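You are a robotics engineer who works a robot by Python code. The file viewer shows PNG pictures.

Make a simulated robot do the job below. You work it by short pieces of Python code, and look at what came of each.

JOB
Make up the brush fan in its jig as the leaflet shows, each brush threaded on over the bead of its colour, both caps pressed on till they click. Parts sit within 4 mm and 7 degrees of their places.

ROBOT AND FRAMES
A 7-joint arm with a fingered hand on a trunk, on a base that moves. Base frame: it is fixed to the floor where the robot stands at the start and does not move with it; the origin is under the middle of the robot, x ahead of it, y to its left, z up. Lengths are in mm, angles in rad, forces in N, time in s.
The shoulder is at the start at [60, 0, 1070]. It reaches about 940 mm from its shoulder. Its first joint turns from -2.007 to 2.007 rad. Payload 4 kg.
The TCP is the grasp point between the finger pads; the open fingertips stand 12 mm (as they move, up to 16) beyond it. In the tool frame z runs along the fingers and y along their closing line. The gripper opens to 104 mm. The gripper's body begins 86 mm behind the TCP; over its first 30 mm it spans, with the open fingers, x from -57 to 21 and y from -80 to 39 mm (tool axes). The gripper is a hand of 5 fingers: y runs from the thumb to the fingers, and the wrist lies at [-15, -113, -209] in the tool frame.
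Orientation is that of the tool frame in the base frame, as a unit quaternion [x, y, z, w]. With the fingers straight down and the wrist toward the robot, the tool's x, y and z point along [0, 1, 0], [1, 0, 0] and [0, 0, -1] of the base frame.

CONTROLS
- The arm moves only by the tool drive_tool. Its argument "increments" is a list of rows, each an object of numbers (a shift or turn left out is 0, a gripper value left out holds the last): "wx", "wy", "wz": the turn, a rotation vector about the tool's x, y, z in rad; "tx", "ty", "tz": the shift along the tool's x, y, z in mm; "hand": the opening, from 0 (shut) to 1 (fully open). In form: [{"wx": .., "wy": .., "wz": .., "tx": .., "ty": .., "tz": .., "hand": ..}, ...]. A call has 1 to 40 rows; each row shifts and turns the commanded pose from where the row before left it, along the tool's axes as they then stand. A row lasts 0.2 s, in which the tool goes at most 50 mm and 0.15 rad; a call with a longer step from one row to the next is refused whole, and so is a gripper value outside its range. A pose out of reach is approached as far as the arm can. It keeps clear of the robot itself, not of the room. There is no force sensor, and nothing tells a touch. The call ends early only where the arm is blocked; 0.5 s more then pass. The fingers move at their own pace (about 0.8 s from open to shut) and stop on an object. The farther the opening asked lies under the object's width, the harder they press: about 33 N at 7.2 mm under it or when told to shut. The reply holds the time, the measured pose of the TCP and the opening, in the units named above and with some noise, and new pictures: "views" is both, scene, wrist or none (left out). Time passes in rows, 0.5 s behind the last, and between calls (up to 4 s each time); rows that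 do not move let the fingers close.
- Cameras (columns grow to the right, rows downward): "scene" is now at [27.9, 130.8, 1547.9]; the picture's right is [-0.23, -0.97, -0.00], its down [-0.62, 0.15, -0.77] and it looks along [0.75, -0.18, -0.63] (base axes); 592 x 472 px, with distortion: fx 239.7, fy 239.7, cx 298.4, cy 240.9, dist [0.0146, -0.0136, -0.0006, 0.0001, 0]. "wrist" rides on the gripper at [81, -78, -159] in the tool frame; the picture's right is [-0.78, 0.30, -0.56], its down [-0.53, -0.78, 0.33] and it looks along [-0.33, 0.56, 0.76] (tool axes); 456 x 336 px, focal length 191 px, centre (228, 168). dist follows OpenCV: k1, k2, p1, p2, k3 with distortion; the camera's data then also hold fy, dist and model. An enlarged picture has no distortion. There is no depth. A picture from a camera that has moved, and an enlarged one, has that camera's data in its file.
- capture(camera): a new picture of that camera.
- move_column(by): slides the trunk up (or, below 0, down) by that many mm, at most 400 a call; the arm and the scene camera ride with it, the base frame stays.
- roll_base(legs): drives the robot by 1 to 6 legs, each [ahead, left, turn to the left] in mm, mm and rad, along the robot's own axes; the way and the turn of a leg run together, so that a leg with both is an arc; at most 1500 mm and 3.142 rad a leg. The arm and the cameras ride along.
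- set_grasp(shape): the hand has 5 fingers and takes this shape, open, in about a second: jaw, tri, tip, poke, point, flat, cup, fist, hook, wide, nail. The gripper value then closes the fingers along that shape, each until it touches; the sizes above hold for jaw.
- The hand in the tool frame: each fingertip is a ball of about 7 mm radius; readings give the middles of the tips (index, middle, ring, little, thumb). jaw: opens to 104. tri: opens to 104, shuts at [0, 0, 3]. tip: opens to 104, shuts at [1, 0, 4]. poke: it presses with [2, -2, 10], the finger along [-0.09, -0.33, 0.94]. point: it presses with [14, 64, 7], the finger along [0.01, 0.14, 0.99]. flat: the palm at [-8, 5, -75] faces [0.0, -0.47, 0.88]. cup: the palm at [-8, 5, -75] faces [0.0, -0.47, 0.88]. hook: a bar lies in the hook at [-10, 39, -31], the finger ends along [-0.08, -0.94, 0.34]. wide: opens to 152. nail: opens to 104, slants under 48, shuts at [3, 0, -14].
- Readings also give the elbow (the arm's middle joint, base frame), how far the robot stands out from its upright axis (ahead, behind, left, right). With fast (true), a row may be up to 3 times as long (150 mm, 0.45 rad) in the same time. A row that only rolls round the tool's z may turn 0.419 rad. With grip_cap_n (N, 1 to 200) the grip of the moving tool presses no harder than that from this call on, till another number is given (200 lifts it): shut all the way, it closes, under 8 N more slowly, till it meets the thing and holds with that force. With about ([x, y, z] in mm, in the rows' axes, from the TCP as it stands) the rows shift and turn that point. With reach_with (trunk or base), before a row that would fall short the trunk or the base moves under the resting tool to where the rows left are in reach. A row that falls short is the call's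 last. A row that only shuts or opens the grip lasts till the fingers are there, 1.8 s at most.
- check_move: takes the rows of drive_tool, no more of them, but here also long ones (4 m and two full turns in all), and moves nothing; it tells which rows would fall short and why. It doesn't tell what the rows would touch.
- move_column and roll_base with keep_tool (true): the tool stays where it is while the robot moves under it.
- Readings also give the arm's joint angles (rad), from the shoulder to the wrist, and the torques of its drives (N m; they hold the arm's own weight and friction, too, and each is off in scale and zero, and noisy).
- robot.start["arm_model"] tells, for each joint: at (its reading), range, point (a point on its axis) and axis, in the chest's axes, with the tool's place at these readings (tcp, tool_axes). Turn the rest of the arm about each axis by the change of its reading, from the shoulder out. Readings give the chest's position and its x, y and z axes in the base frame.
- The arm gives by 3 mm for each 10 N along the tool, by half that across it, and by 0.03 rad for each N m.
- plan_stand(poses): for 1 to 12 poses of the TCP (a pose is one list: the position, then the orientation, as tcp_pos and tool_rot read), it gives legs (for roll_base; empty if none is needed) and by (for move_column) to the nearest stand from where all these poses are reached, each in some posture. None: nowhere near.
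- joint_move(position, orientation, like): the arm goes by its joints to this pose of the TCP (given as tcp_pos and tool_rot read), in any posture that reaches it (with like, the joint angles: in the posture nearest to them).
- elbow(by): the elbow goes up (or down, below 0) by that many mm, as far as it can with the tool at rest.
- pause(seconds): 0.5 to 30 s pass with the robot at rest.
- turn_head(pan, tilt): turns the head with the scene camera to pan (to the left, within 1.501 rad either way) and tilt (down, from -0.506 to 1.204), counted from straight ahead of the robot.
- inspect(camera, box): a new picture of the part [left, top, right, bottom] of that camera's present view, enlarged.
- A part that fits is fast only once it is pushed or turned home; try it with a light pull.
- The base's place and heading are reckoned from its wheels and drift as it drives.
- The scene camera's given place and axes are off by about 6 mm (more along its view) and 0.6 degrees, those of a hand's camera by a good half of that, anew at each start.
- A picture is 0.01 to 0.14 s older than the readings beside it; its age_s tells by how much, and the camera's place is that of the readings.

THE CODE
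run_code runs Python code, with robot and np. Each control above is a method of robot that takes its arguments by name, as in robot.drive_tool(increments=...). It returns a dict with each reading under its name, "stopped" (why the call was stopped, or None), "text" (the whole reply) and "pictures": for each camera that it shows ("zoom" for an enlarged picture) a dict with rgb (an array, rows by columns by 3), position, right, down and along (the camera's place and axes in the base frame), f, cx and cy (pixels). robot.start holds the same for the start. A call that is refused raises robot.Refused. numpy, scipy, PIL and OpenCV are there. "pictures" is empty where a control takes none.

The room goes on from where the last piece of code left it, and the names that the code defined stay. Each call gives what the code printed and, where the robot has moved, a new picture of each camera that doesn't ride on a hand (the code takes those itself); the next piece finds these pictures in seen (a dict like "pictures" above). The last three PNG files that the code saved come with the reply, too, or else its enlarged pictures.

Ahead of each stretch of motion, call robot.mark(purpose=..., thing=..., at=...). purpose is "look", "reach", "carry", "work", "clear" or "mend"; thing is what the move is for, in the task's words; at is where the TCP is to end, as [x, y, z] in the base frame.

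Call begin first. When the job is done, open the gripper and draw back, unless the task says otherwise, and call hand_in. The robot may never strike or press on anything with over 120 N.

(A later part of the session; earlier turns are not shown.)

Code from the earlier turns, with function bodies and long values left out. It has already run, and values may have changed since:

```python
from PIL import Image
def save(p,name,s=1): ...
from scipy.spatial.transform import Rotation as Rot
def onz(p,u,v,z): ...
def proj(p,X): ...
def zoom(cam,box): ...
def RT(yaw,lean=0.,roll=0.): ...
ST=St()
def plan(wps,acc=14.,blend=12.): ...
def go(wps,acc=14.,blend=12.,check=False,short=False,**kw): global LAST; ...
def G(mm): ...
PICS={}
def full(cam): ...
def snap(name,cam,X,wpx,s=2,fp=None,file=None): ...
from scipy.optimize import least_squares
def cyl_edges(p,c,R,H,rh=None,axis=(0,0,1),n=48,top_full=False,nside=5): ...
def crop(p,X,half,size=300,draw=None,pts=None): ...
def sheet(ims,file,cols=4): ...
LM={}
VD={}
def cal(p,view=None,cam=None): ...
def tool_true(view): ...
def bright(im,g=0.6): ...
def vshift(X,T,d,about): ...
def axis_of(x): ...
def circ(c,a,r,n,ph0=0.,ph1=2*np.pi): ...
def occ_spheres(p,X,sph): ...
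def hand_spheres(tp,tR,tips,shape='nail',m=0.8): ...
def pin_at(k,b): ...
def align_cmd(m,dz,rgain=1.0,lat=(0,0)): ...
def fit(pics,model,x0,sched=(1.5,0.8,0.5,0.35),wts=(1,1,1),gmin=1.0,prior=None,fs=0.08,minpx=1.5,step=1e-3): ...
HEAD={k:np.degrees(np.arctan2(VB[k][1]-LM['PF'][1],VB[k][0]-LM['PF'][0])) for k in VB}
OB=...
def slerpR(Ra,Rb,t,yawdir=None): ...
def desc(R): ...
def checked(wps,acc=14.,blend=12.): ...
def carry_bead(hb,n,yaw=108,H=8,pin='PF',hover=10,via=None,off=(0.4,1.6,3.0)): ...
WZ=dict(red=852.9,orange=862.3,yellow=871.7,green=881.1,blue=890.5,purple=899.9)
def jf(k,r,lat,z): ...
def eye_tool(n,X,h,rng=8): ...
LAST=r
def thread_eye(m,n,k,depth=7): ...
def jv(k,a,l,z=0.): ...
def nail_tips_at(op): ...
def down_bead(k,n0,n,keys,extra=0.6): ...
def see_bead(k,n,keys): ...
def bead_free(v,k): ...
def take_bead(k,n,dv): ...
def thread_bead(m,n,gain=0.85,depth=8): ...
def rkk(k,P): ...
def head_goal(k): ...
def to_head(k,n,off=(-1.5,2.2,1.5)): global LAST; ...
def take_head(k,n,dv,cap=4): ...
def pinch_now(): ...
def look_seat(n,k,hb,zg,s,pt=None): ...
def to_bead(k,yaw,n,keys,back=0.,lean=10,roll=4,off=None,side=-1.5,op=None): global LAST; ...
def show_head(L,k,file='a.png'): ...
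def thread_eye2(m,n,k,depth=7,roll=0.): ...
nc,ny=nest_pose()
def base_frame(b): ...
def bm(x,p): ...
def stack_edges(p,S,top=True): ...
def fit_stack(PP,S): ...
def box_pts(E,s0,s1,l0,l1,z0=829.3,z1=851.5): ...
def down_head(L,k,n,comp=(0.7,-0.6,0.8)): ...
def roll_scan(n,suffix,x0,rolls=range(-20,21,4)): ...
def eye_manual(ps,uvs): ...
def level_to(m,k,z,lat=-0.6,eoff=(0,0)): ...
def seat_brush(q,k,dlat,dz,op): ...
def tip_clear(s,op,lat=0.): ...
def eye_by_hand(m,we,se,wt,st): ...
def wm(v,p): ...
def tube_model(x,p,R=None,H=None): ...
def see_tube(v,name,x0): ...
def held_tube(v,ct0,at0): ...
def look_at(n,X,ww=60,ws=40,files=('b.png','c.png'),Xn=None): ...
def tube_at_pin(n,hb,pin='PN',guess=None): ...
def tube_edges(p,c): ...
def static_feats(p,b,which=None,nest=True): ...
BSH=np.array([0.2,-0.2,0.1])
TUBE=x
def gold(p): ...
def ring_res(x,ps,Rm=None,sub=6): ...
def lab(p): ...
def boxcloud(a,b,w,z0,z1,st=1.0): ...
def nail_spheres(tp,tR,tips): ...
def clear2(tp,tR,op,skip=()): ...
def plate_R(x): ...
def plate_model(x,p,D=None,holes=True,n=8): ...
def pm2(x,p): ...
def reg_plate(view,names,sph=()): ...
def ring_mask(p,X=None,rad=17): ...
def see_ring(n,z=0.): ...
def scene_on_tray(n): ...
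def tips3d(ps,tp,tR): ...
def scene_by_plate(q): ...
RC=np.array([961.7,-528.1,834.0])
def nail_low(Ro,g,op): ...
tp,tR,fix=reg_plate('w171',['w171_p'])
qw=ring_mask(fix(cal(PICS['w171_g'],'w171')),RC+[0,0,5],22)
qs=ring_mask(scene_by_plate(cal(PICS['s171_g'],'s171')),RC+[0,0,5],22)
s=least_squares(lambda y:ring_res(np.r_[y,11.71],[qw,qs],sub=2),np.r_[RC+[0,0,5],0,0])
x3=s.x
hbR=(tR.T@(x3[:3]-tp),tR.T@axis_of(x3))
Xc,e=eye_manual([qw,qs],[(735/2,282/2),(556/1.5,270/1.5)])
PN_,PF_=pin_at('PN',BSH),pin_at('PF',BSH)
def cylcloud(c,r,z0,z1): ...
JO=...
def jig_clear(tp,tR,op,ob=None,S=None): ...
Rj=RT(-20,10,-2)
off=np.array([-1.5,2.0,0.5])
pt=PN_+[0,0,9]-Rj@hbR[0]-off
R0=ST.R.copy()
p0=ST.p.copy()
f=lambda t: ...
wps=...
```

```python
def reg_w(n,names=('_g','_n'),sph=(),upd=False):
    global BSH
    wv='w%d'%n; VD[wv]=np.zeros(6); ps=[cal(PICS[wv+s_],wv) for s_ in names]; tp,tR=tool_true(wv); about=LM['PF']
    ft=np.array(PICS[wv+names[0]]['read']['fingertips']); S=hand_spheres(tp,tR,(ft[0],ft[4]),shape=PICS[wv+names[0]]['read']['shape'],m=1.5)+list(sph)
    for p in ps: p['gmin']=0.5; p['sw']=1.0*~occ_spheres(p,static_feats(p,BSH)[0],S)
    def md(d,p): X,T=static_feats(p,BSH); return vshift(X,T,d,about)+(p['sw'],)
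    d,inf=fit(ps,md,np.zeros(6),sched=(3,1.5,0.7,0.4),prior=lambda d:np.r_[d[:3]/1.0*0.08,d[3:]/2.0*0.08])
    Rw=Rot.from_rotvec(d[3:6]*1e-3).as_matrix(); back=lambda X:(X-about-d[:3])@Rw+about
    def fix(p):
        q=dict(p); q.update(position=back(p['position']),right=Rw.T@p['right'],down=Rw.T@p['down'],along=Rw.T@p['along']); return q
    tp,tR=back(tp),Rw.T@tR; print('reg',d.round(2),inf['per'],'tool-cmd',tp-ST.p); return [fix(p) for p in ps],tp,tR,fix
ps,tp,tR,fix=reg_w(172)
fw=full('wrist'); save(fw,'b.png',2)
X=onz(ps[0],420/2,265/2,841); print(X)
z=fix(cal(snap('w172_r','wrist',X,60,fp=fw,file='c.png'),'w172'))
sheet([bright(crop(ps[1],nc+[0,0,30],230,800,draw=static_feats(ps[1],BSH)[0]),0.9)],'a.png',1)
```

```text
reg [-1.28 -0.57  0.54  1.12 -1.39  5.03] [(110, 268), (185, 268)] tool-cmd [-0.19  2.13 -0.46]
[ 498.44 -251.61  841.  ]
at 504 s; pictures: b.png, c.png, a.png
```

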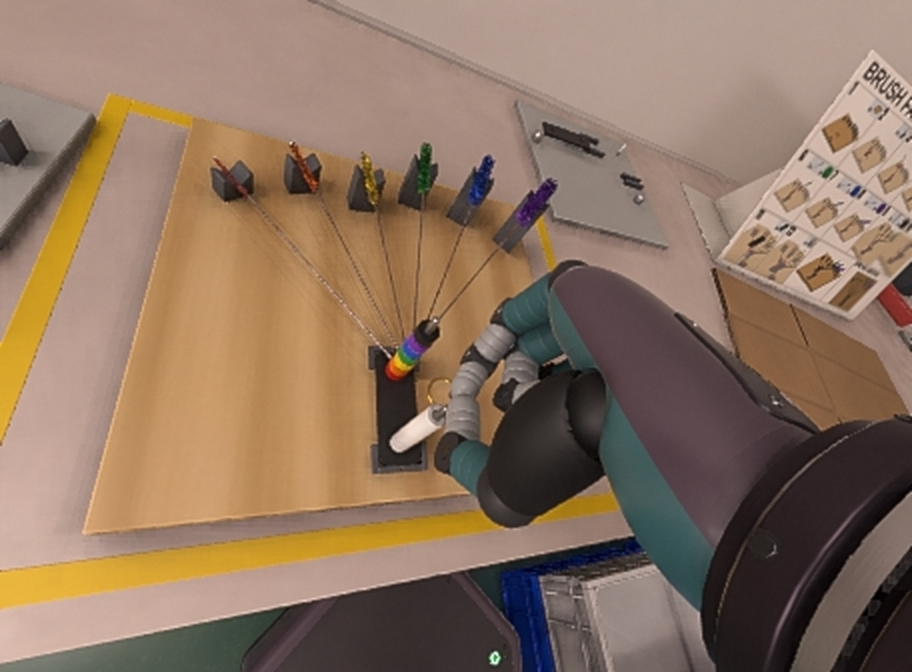

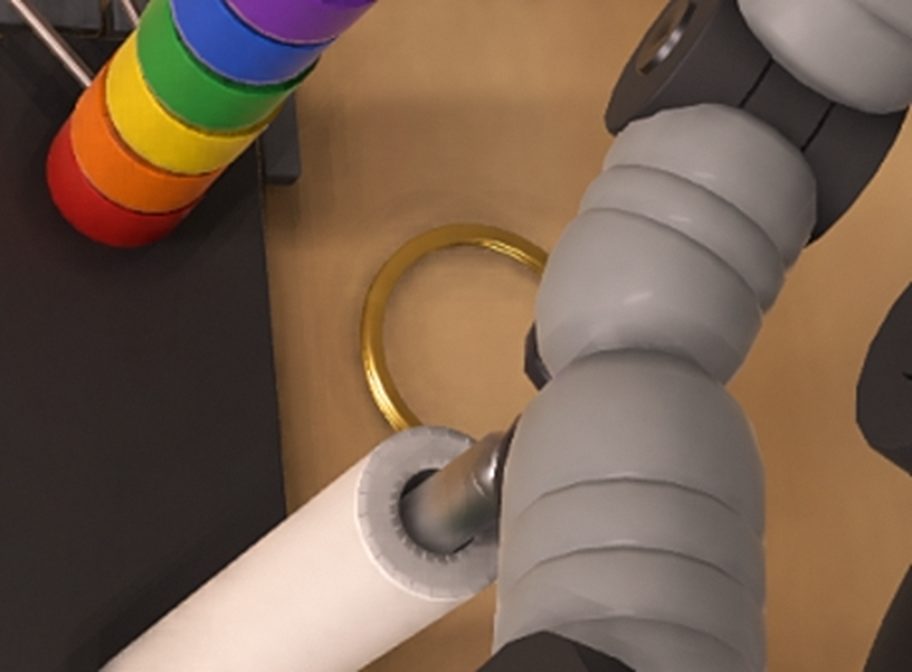

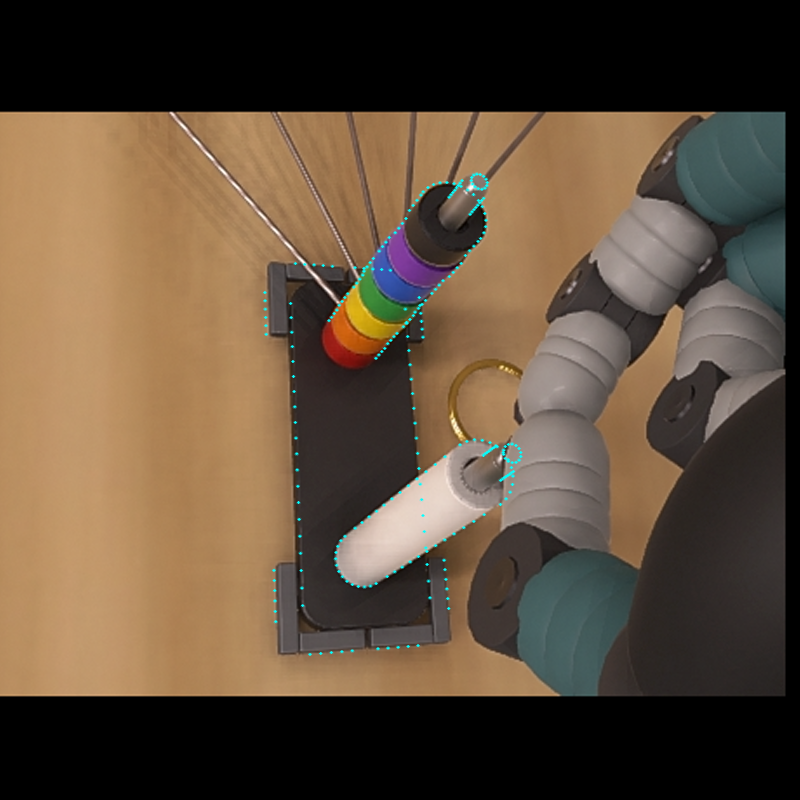

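```python
import inspect as _i
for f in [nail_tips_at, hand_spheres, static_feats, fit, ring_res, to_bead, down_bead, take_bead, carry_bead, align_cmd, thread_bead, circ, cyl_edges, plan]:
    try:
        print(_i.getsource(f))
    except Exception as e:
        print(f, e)
print({k:v.shape for k,v in JO.items()})
fw=full('wrist'); fs=full('scene'); save(fw,'a.png',2); save(fs,'b.png',2)
z=snap('w173_r','wrist',np.array([498.4,-251.6,841]),70,fp=fw,file='c.png')
```

```text
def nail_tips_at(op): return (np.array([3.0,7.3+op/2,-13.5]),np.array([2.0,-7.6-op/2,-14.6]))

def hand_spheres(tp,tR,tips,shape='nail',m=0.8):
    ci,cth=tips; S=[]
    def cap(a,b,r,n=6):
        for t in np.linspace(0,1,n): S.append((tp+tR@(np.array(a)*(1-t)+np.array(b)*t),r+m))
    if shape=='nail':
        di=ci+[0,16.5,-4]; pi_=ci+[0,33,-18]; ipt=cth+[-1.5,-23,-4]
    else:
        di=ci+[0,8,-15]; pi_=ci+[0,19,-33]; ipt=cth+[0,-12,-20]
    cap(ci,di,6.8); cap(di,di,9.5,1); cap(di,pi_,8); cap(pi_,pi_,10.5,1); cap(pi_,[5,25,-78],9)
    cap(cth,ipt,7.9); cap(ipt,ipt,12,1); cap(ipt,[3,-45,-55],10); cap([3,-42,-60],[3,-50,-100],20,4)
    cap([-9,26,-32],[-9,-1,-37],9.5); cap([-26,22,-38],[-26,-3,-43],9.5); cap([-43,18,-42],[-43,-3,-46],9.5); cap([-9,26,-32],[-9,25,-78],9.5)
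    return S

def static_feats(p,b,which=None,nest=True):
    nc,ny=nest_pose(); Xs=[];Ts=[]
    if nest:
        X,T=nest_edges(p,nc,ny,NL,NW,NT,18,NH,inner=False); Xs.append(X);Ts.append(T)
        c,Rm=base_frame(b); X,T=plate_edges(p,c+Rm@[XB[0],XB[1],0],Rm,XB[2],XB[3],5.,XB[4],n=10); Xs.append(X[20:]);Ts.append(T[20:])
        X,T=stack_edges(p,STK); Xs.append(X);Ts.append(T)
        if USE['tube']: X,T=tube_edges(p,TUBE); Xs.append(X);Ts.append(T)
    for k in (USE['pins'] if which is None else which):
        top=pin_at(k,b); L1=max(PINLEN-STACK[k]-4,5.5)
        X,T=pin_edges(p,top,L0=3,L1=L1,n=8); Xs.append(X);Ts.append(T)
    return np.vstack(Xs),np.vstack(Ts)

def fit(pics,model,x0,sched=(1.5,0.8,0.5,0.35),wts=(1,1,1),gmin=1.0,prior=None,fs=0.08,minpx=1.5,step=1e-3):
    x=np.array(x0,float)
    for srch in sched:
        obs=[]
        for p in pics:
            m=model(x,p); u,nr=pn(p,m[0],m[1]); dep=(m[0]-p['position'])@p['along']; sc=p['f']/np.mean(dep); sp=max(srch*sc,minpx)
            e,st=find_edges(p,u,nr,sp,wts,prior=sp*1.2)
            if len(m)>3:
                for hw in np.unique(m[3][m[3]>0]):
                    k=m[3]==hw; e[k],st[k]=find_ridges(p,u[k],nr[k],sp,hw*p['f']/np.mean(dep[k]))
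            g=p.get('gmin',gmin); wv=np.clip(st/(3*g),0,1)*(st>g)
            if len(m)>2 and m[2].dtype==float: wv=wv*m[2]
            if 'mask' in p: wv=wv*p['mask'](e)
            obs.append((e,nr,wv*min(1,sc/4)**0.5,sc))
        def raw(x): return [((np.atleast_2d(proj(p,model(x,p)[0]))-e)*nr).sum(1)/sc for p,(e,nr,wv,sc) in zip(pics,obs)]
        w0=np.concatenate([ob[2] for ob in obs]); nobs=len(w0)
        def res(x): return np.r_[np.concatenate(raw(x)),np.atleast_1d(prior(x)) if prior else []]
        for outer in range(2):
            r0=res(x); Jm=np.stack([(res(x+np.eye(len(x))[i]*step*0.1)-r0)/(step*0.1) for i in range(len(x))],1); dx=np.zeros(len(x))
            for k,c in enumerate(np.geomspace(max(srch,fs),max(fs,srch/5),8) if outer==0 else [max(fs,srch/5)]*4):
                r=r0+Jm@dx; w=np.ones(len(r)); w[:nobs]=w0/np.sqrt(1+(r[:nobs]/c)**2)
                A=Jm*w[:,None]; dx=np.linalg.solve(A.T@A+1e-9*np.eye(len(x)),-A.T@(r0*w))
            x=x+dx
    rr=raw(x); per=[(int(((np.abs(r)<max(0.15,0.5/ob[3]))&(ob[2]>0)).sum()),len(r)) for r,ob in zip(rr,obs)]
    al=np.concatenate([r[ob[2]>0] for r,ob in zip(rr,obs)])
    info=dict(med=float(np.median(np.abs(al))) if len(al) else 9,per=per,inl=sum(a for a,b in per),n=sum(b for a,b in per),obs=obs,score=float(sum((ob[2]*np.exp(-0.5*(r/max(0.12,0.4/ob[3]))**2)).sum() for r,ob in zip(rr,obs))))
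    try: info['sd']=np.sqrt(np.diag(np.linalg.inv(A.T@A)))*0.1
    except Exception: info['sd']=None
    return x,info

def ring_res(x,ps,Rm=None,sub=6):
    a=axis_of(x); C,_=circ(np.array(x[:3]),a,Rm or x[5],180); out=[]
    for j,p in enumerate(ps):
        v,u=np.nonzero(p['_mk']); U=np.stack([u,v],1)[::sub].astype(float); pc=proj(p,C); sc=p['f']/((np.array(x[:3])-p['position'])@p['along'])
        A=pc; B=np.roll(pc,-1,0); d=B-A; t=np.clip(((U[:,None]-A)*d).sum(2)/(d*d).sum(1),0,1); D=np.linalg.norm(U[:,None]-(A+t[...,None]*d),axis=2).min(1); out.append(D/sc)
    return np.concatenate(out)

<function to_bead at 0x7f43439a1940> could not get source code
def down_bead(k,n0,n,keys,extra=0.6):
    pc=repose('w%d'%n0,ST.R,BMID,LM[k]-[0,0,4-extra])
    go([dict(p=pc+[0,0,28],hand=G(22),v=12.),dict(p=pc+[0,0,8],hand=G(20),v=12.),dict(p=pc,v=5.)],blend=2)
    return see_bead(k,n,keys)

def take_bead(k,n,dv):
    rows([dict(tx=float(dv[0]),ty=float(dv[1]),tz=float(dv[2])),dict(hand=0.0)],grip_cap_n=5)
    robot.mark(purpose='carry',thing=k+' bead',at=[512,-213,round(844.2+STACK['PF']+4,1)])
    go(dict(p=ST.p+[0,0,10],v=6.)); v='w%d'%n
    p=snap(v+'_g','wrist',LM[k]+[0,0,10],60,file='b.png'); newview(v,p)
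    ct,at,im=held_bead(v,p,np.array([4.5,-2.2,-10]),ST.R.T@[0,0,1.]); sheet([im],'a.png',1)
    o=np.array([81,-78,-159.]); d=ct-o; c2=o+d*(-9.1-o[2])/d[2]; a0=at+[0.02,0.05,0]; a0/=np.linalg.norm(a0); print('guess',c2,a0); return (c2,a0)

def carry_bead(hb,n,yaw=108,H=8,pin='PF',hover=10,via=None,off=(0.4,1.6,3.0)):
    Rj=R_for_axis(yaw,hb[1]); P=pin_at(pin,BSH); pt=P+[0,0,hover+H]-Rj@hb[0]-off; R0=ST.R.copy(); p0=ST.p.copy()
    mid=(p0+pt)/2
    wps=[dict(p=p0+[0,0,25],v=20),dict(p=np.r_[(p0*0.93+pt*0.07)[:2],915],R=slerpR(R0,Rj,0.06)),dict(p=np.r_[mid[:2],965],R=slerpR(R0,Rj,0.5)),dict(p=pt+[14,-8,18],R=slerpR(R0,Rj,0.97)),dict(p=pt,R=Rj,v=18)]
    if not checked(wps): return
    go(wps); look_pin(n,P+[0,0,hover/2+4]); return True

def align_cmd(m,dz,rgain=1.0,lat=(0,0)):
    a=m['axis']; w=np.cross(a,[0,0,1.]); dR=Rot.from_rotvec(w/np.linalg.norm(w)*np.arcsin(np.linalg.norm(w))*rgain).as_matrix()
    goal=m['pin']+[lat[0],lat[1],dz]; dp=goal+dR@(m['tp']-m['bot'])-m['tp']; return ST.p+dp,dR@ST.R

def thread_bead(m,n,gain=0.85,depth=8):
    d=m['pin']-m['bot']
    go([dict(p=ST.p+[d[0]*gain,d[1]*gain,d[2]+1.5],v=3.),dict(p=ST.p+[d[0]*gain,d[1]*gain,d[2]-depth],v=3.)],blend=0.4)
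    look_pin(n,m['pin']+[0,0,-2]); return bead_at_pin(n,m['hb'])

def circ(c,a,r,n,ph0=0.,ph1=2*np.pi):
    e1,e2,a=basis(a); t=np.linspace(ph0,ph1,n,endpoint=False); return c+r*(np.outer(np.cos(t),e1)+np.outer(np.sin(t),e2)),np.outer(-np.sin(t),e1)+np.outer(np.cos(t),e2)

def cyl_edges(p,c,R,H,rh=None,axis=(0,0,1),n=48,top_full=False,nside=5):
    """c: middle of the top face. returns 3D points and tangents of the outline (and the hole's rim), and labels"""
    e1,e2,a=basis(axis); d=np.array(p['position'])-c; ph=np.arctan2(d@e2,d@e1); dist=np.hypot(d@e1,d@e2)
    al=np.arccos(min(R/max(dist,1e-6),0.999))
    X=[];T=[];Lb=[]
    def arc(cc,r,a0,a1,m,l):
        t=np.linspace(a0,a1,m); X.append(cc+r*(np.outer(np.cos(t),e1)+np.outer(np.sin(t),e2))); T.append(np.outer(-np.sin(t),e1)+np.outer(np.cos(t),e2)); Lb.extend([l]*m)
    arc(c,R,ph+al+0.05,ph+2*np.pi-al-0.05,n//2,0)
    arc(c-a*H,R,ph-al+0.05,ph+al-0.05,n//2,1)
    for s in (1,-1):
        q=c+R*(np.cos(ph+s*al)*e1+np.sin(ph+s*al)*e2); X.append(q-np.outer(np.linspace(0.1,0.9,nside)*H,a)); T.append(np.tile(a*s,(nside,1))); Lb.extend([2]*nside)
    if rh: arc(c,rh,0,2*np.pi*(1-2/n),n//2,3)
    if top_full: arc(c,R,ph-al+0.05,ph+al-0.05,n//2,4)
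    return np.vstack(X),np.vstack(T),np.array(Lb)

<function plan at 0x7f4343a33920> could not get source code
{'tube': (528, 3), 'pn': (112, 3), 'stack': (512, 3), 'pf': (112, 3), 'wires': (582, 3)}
at 504 s; pictures: a.png, b.png, c.png
```

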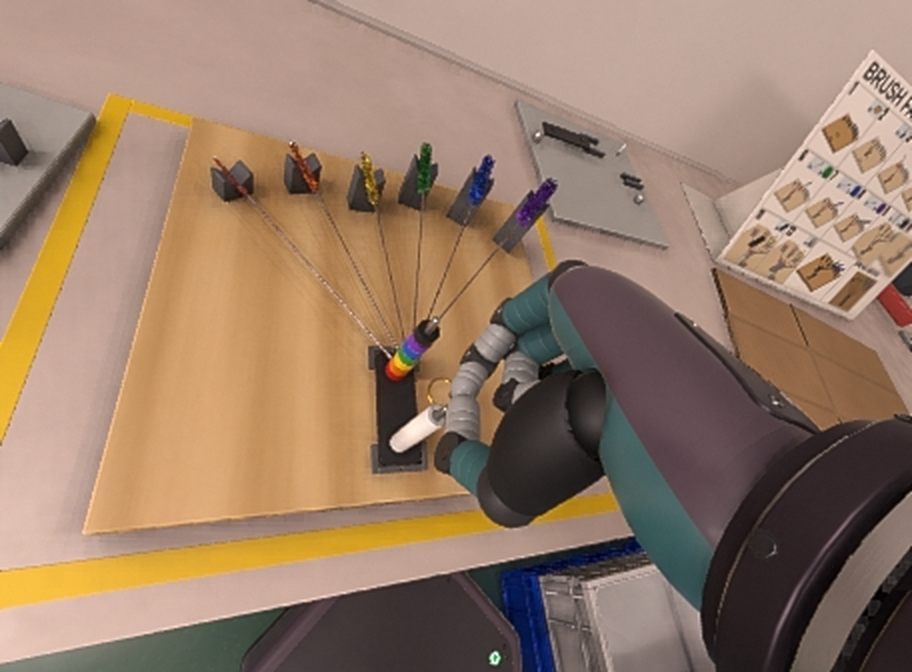

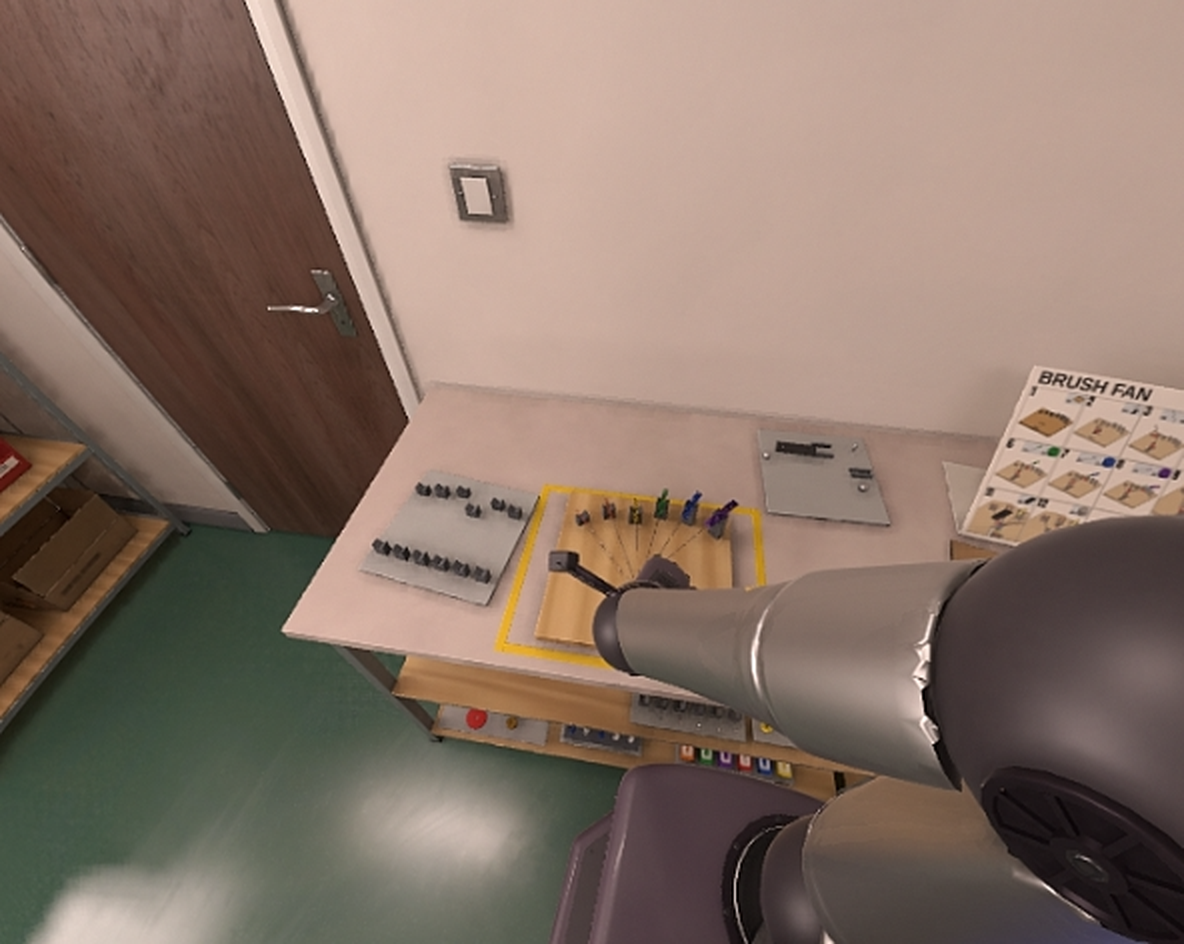

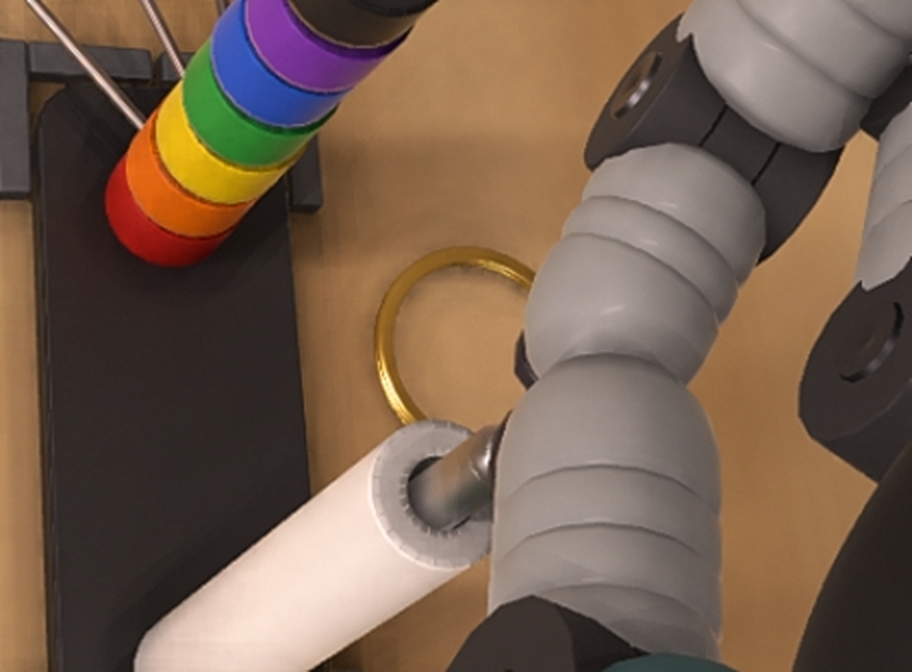

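```python
print([k for k in PICS if not (k[0] in 'ws' and k[1].isdigit())])
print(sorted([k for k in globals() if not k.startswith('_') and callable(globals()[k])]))
z=zoom('scene',[478,240,560,290]); save(z,'a.png',2)
z=zoom('wrist',[355,95,440,160]); save(z,'b.png',2)
```

```text
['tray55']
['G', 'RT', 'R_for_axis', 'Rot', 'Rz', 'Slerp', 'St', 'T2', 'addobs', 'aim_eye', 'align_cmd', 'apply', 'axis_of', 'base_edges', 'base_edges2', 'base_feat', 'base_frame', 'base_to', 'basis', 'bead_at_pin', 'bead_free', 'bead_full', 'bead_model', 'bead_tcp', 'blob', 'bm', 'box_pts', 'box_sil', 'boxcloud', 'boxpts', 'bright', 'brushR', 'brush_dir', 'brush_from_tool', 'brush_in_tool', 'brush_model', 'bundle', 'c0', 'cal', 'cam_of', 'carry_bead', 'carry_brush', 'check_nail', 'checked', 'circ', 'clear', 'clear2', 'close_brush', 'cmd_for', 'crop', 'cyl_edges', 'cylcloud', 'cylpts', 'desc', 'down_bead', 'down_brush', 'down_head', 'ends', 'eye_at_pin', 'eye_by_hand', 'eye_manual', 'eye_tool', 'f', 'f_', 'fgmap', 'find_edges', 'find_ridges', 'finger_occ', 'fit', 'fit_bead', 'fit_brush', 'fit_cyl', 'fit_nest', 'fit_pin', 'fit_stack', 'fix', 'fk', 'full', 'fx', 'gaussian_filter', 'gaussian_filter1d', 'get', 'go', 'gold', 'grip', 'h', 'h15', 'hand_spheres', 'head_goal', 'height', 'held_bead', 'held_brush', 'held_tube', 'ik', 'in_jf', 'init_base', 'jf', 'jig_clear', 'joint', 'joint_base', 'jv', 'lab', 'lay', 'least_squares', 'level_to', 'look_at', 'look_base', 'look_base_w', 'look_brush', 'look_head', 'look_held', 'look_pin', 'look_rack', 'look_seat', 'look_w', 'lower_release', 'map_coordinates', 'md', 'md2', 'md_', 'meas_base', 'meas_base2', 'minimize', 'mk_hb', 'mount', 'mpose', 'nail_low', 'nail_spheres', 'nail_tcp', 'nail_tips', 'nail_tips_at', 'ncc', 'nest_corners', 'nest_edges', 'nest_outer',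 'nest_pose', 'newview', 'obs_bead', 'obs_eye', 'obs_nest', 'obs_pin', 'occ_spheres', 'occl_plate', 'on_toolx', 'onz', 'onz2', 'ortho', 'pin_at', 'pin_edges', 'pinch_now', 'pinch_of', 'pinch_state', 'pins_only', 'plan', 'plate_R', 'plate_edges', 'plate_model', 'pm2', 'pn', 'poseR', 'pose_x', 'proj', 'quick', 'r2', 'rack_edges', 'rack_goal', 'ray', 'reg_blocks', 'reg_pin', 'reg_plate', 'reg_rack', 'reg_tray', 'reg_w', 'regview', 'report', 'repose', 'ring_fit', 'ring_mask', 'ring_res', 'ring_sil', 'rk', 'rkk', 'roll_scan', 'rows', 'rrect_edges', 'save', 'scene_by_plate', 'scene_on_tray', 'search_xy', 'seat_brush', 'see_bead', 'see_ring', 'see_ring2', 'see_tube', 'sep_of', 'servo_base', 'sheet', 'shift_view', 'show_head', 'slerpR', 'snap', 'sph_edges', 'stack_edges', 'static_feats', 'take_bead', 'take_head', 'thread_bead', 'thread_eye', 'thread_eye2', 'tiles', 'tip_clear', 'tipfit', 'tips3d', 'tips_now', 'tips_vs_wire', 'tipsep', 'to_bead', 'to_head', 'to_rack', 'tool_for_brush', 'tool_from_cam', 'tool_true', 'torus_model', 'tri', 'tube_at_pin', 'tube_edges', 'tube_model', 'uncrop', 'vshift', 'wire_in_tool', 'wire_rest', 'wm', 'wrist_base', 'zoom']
at 504 s; pictures: a.png, b.png
```

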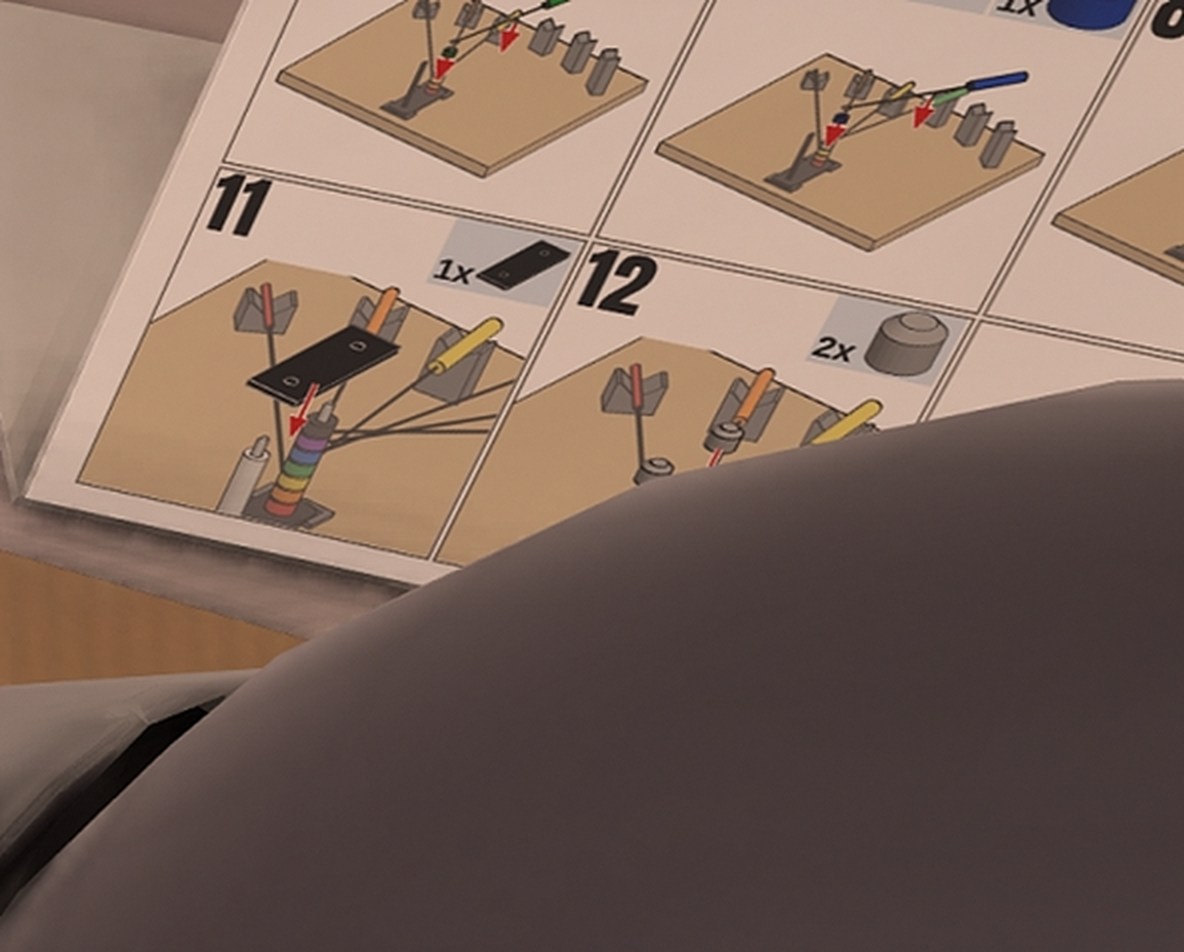

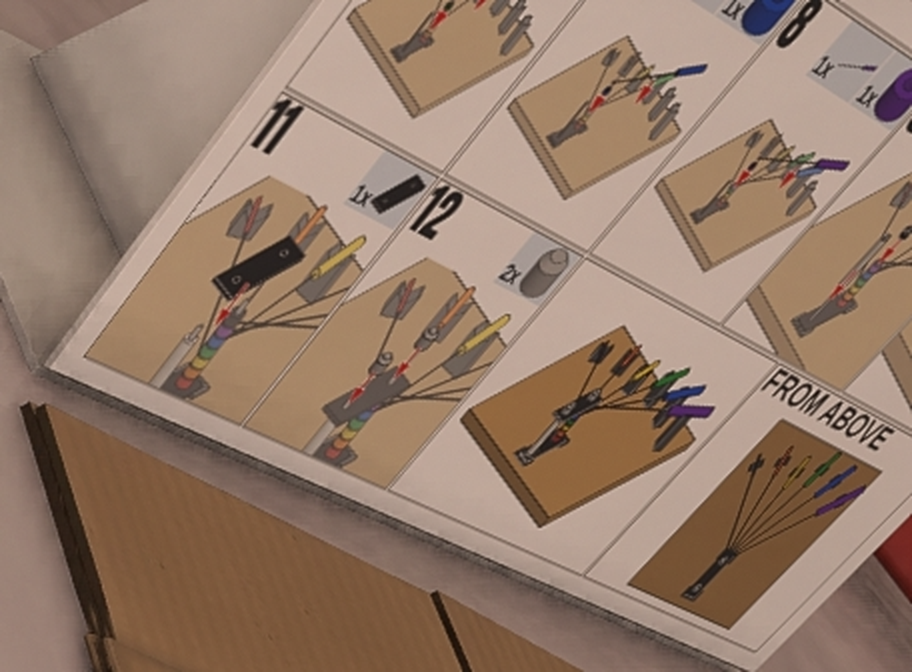

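```python
RG=np.array([498.4,-251.6,841.0])
look_at(173,RG,60,40)
ps,tp,tR,fix=reg_w(173)
print(tp,desc(tR) if 'desc' in globals() else '')
```

```text
reg [-1.35 -0.59  0.53  0.48 -2.77  4.07] [(65, 268), (187, 268)] tool-cmd [-0.11  2.09 -0.39]
[ 460.64 -222.46  920.28] (-20.342232557753352, array([ 9.69, -1.49, -0.25]))
at 504 s; pictures: b.png, c.png
```

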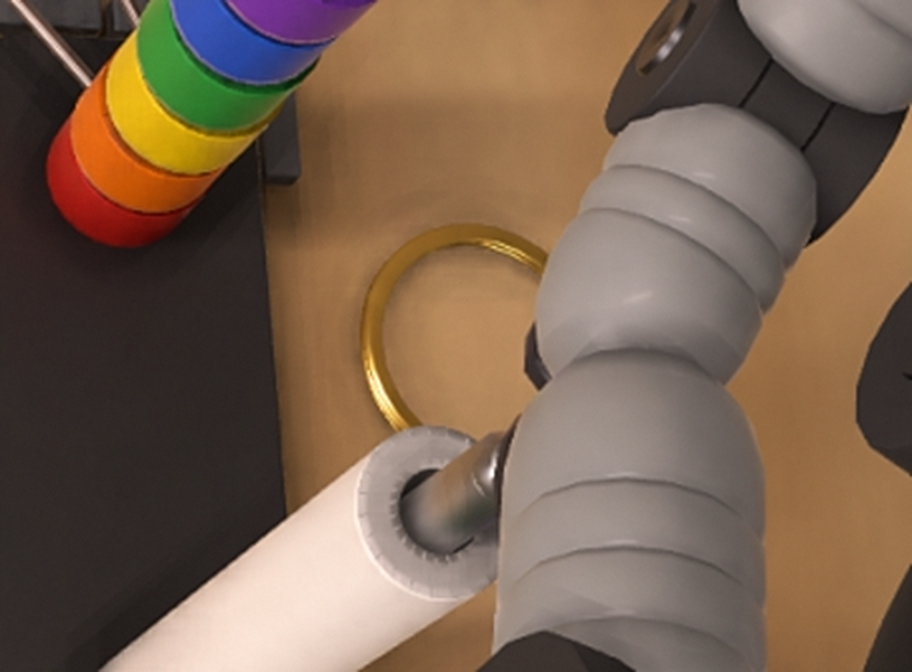

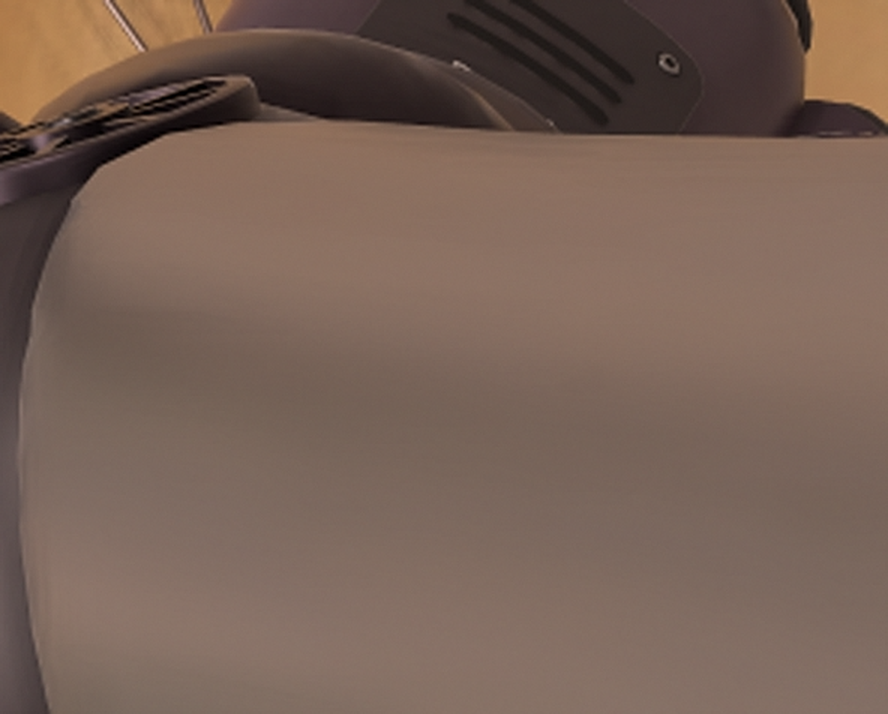

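```python
def ring_edges(c,a,Rm,tw,p,n=60):
    C,T=circ(np.array(c,float),np.array(a,float),Rm,n); d=C-p['position']; nn=np.cross(T,d); nn/=np.linalg.norm(nn,axis=1)[:,None]
    return np.vstack([C+nn*tw,C-nn*tw]),np.vstack([T,T])
def draw(p,Xs,file,s=2,col=(0,255,0)):
    import cv2
    im=cv2.resize(p['rgb'],None,fx=s,fy=s,interpolation=cv2.INTER_CUBIC).copy()
    for u in np.atleast_2d(proj(p,Xs)): cv2.circle(im,(int(round((u[0]+.5)*s-.5)),int(round((u[1]+.5)*s-.5))),1,col,-1)
    if file: Image.fromarray(im).save(file)
    return im
tubes=[(np.r_[PN_[:2],z],6.3) for z in np.arange(846,909,3)]
def fit_ring(p,x0,S,z=841.0,free=True):
    def md(x,p):
        X,T=ring_edges([x[0],x[1],z],[0,0,1],x[2],x[3],p); return X,T,p['rw']
    p['gmin']=0.5; p['rw']=1.0*~occ_spheres(p,ring_edges([x0[0],x0[1],z],[0,0,1],x0[2],x0[3],p)[0],S)
    x,inf=fit([p],md,x0,sched=(0.9,0.6,0.4),wts=(0.5,1,2),prior=lambda x:np.r_[(x[2]-11.6)*(0.1 if free else 3),(x[3]-1.1)*(0.3 if free else 3)]); print('ring',x.round(2),inf['per']); return x,md(x,p)[0][p['rw']>0]
ft=np.array(LAST['fingertips']); S=hand_spheres(tp,tR,(ft[0],ft[4]),m=1.5)+tubes
U=np.array([[368,340],[385,275],[440,238],[500,240],[535,258],[380,390]])/2
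P=np.array([onz(ps[0],*u,841.0) for u in U]) if len(_i.signature(onz).parameters)==4 else np.array([onz(ps[0],u,841.0) for u in U])
s=least_squares(lambda x:np.linalg.norm(P[:,:2]-x[:2],axis=1)-x[2],[498,-251,11.7]); print(s.x)
x,X=fit_ring(ps[0],np.r_[s.x,1.1],S); draw(ps[0],X,'a.png')
RG=np.r_[x[:2],841.0]
for yaw in (-8,-4,0,4,8,12,16):
    Rn=RT(yaw,0,-2); 
    print(yaw,[jig_clear(RG+[dx,dy,dz]-Rn@[2.4,0,-7.0],Rn,28) for dx,dy,dz in ((0,0,0),)])
```

```text
[ 497.3  -252.67   11.83]
ring [ 497.55 -252.74   11.65    1.  ] [(54, 120)]
-8 [({'tube': 0.8, 'pn': 4.7, 'stack': 25.0, 'pf': 28.8, 'wires': 12.6}, -5.2)]
-4 [({'tube': 3.8, 'pn': 7.9, 'stack': 23.5, 'pf': 27.3, 'wires': 10.6}, -5.2)]
0 [({'tube': 6.8, 'pn': 11.0, 'stack': 22.0, 'pf': 25.7, 'wires': 8.6}, -5.2)]
4 [({'tube': 9.8, 'pn': 14.2, 'stack': 20.4, 'pf': 24.2, 'wires': 6.8}, -5.2)]
8 [({'tube': 12.7, 'pn': 17.3, 'stack': 18.9, 'pf': 22.6, 'wires': 5.1}, -5.2)]
12 [({'tube': 15.7, 'pn': 20.4, 'stack': 17.4, 'pf': 21.0, 'wires': 3.5}, -5.2)]
16 [({'tube': 18.5, 'pn': 23.4, 'stack': 15.8, 'pf': 19.4, 'wires': 2.0}, -5.2)]
at 504 s; pictures: a.png
```

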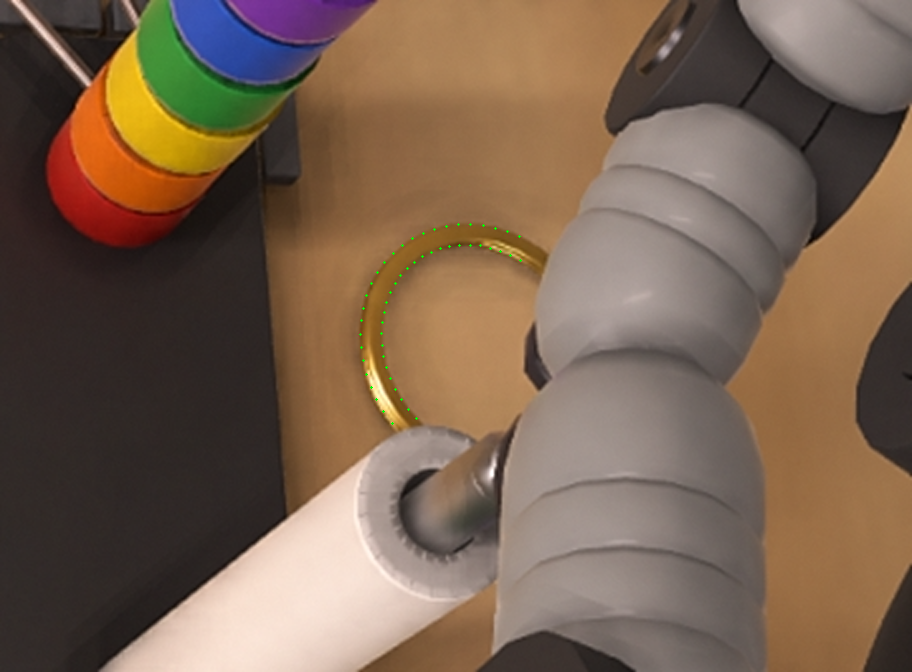

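```python
OFFC=np.array([-0.1,2.1,-0.4])
def path_clear(wps,op=None,off=OFFC,acc=14.,blend=12.,verbose=False,sub=3):
    rws,sts=plan(wps,acc,blend); worst={}; prev=(ST.p,ST.R,ST.hand)
    for s in sts:
        for t in np.linspace(0,1,sub+1)[1:]:
            p=prev[0]*(1-t)+s[0]*t; R=slerpR(prev[1],s[1],t); h=prev[2]*(1-t)+s[2]*t
            c,zl=jig_clear(p+off,R,op if op is not None else h*104)
            for k,v in c.items(): worst[k]=min(worst.get(k,99),v)
        if verbose: print(s[0].round(1),round(s[2]*104),c,zl)
        prev=s
    print(len(rws),'rows',worst); return worst
YW=2.
Rn=RT(YW,0,-2)
PT=np.array([2.4,0,-7.1])
pk=RG-Rn@PT-OFFC
print(pk)
wps=[dict(p=ST.p+[2,-10,4],R=slerpR(ST.R,Rn,0.1),hand=G(8),v=12.),dict(p=np.array([474,-262,918.]),R=slerpR(ST.R,Rn,0.7),hand=G(28),v=18.),dict(p=np.array([482,-263,872.]),R=Rn,v=18.),dict(p=pk+[-2,-1,14],v=14.),dict(p=pk+[0,0,4],v=6.)]
path_clear(wps,blend=6,verbose=True); checked(wps,blend=6)
```

```text
[ 497.98 -257.23  834.3 ]
[ 462.  -230.6  922.9] 5 {'tube': 20.2, 'pn': 8.4, 'stack': 33.3, 'pf': 26.0, 'wires': 44.7} 83.3
[ 463.9 -237.2  923.9] 10 {'tube': 21.9, 'pn': 10.9, 'stack': 35.3, 'pf': 28.2, 'wires': 45.7} 84.2
[ 466.2 -243.   922.6] 14 {'tube': 21.5, 'pn': 12.7, 'stack': 35.4, 'pf': 29.1, 'wires': 45.1} 82.9
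[ 468.6 -248.7  921.2] 18 {'tube': 22.2, 'pn': 16.2, 'stack': 35.8, 'pf': 30.8, 'wires': 44.7} 81.5
[ 470.9 -254.5  919.8] 23 {'tube': 24.5, 'pn': 21.1, 'stack': 36.7, 'pf': 33.2, 'wires': 44.3} 80.2
[ 473.3 -260.   917.9] 27 {'tube': 27.7, 'pn': 26.6, 'stack': 37.7, 'pf': 35.7, 'wires': 43.2} 78.2
[ 476.2 -262.3  905.2] 28 {'tube': 25.8, 'pn': 27.7, 'stack': 32.6, 'pf': 33.4, 'wires': 33.5} 65.6
[ 479.2 -262.6  888.1] 28 {'tube': 25.0, 'pn': 29.2, 'stack': 27.7, 'pf': 32.2, 'wires': 21.9} 48.5
[ 483.  -262.5  871.7] 28 {'tube': 23.7, 'pn': 22.5, 'stack': 26.7, 'pf': 31.7, 'wires': 9.7} 32.1
[ 489.2 -260.6  859.9] 28 {'tube': 15.1, 'pn': 17.3, 'stack': 26.3, 'pf': 28.6, 'wires': 4.7} 20.3
[ 494.9 -258.5  848.9] 28 {'tube': 10.2, 'pn': 13.7, 'stack': 25.0, 'pf': 26.1, 'wires': 5.7} 9.3
[ 496.8 -257.8  843.2] 28 {'tube': 9.1, 'pn': 13.3, 'stack': 23.6, 'pf': 25.1, 'wires': 5.7} 3.6
[ 498.  -257.2  838.3] 28 {'tube': 8.3, 'pn': 12.5, 'stack': 22.3, 'pf': 25.0, 'wires': 6.9} -1.3
13 rows {'tube': 8.3, 'pn': 6.3, 'stack': 22.3, 'pf': 24.6, 'wires': 4.7}
13 rows: every row is in reach
at 504 s; pictures: scene
```

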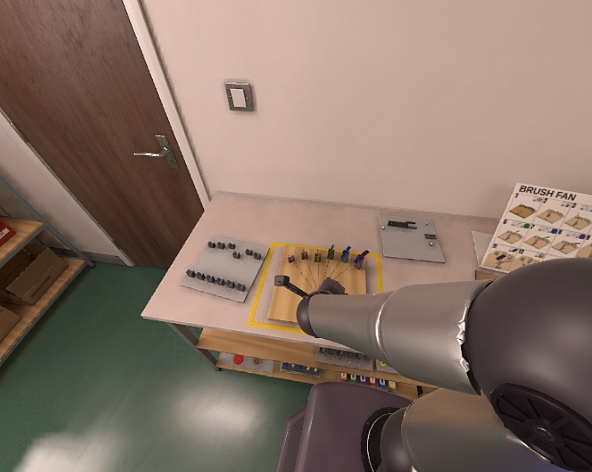

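```python
YW=0.
Rn=RT(YW,0,-2); pk=RG-Rn@PT-OFFC
wps=[dict(p=ST.p+[2,-10,4],R=slerpR(ST.R,Rn,0.1),hand=G(8),v=12.),dict(p=np.array([473,-262,918.]),R=slerpR(ST.R,Rn,0.7),hand=G(29),v=18.),dict(p=np.array([480,-265,866.]),R=Rn,v=16.),dict(p=pk+[-5,-3,12],v=12.),dict(p=pk+[0,0,4],v=6.)]
w=path_clear(wps,blend=6)
if min(w.values())>5.5 and checked(wps,blend=6):
    robot.mark(purpose='mend',thing='gold ring that fell on the jig',at=[round(float(v),1) for v in RG-Rn@PT])
    go(wps,blend=6)
    look_at(174,RG,60,40); ps,tp,tR,fix=reg_w(174); print(tp,desc(tR)); print(LAST['fingertips'],LAST['finger_gap'])
    save(PICS['w174_n'],'a.png',2)
```

```text
13 rows {'tube': 6.8, 'pn': 6.4, 'stack': 23.0, 'pf': 24.7, 'wires': 7.7}
13 rows: every row is in reach
t 506.7 tcp [ 496.3 -253.6  838.6] err [-1.6   3.64  0.3 ] rot err(mrad) [ 3. 12.  9.] gap 29.2 stopped None
   tips [2.2, 21.7, -13.9] [2.3, -21.7, -15.1] q [-0.738, 0.466, -0.089, 2.417, -2.236, 0.456, 2.857] chest [124.0, -423.7, 1069.9]
reg [ 0.06  0.98 -0.39  0.64 -2.04  5.32] [(52, 268), (138, 268)] tool-cmd [-1.18  2.53 -0.47]
[ 496.72 -254.71  837.83] (0.23242062095207236, array([-0.11, -1.45,  0.  ]))
[[2.2, 21.7, -13.9], [-8.9, -2.9, -46.8], [-24.9, -7.5, -56.1], [-36.4, -8.8, -61.7], [2.3, -21.7, -15.1]] 29.2
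at 507 s; pictures: scene, b.png, c.png, a.png
```

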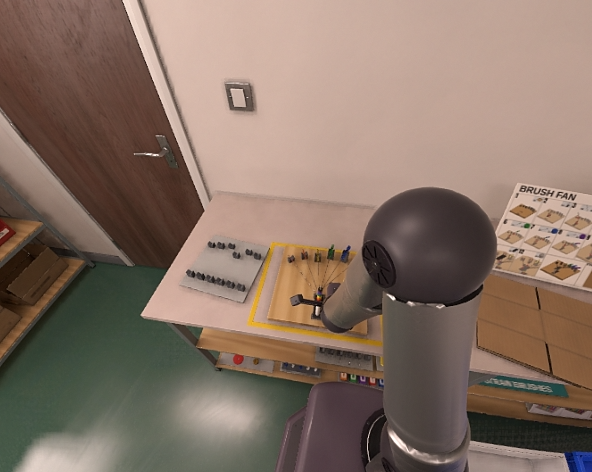

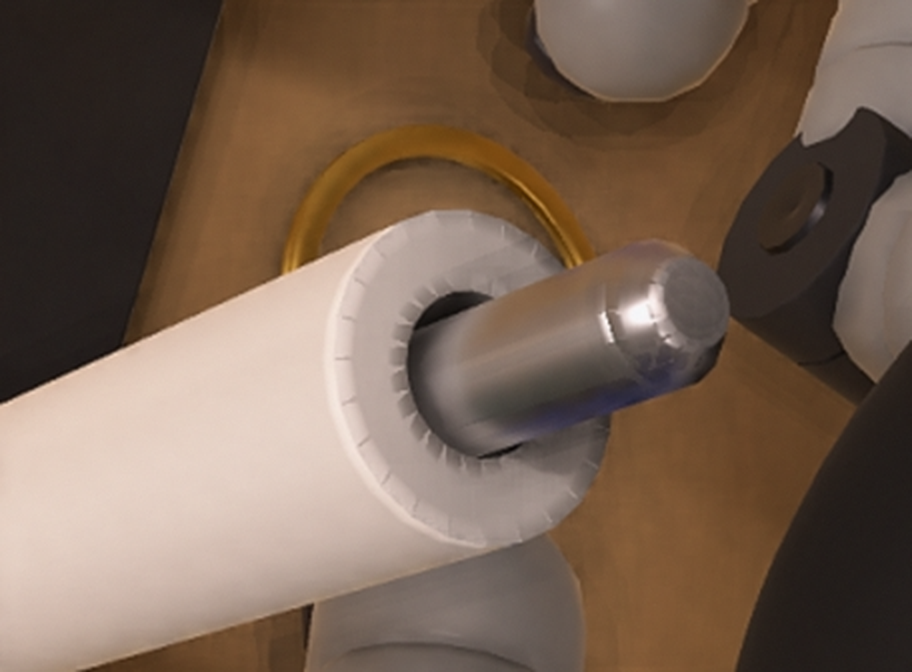

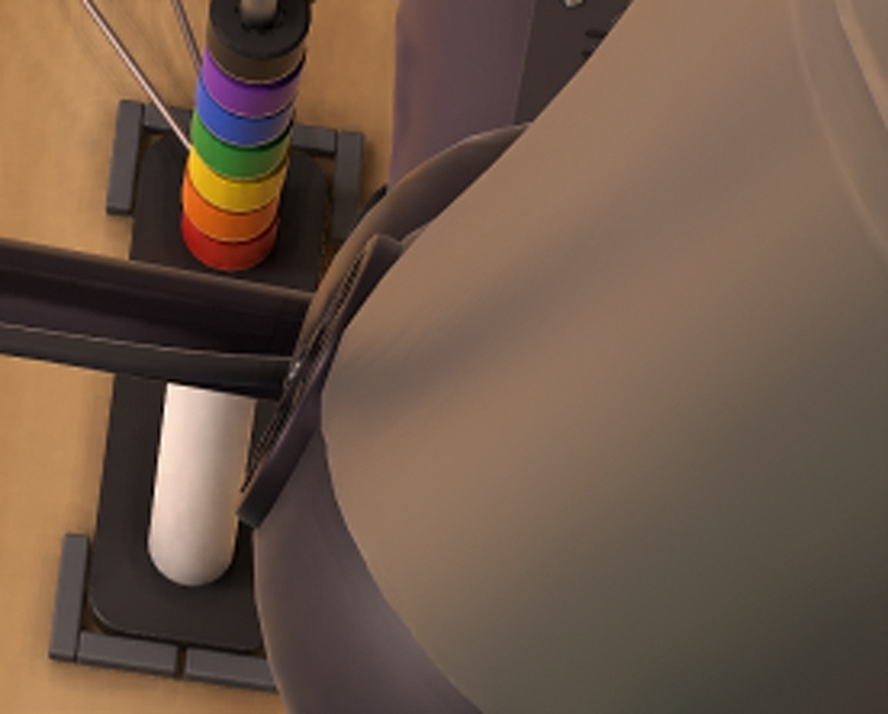

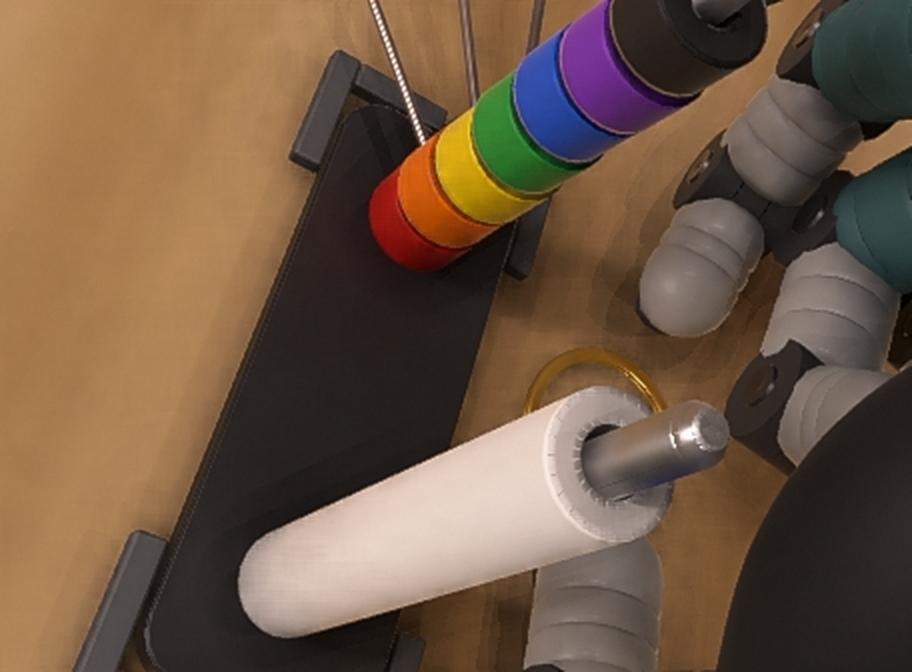

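```python
ft=np.array(LAST['fingertips']); S=hand_spheres(tp,tR,(ft[0],ft[4]),m=1.5)+[(np.r_[TUBE[:2] if hasattr(TUBE,'__len__') and not isinstance(TUBE,dict) else PN_[:2],z],6.5) for z in np.arange(846,905,2)]+[(np.r_[PN_[:2],z],3.2) for z in np.arange(905,921,2)]+[(np.r_[PN_[:2]+4*np.array([np.cos(a),np.sin(a)]),907],2.8) for a in np.linspace(0,6.28,12)]
x,X=fit_ring(ps[0],np.r_[RG[:2],11.6,1.0],S,free=False); im1=draw(ps[0],X,None)
x2,X=fit_ring(ps[0],np.r_[RG[:2],11.6,1.0],S,free=True)
print('ring in tool',tR.T@(np.r_[x[:2],841]-tp),'prev',tR.T@(RG-tp))
Xs=static_feats(ps[1],BSH)[0]; im2=draw(ps[1],Xs,None)
sheet([im1,im2],'a.png',2)
print(TUBE,BSH,PN_,PF_)
tips=tips3d([ps[1]],tp,tR)
```

```text
ring [ 497.67 -252.75   11.6     1.05] [(44, 120)]
ring [ 497.66 -252.76   11.6     1.03] [(44, 120)]
ring in tool [ 1.94  1.03 -3.15] prev [ 1.96  0.92 -3.15]
[ 459.26 -219.56  908.54] [0.03 0.13 0.07] [ 459.25 -219.91  920.83] [ 508.83 -214.65  920.83]
tip [ 517.86 -251.82  853.24    6.82] in tool [  2.78  21.53 -14.87] [(25, 29)]
tip [ 476.52 -252.87  851.22    7.65] in tool [  1.89 -19.85 -13.9 ] [(9, 26)]
at 507 s; pictures: a.png
```

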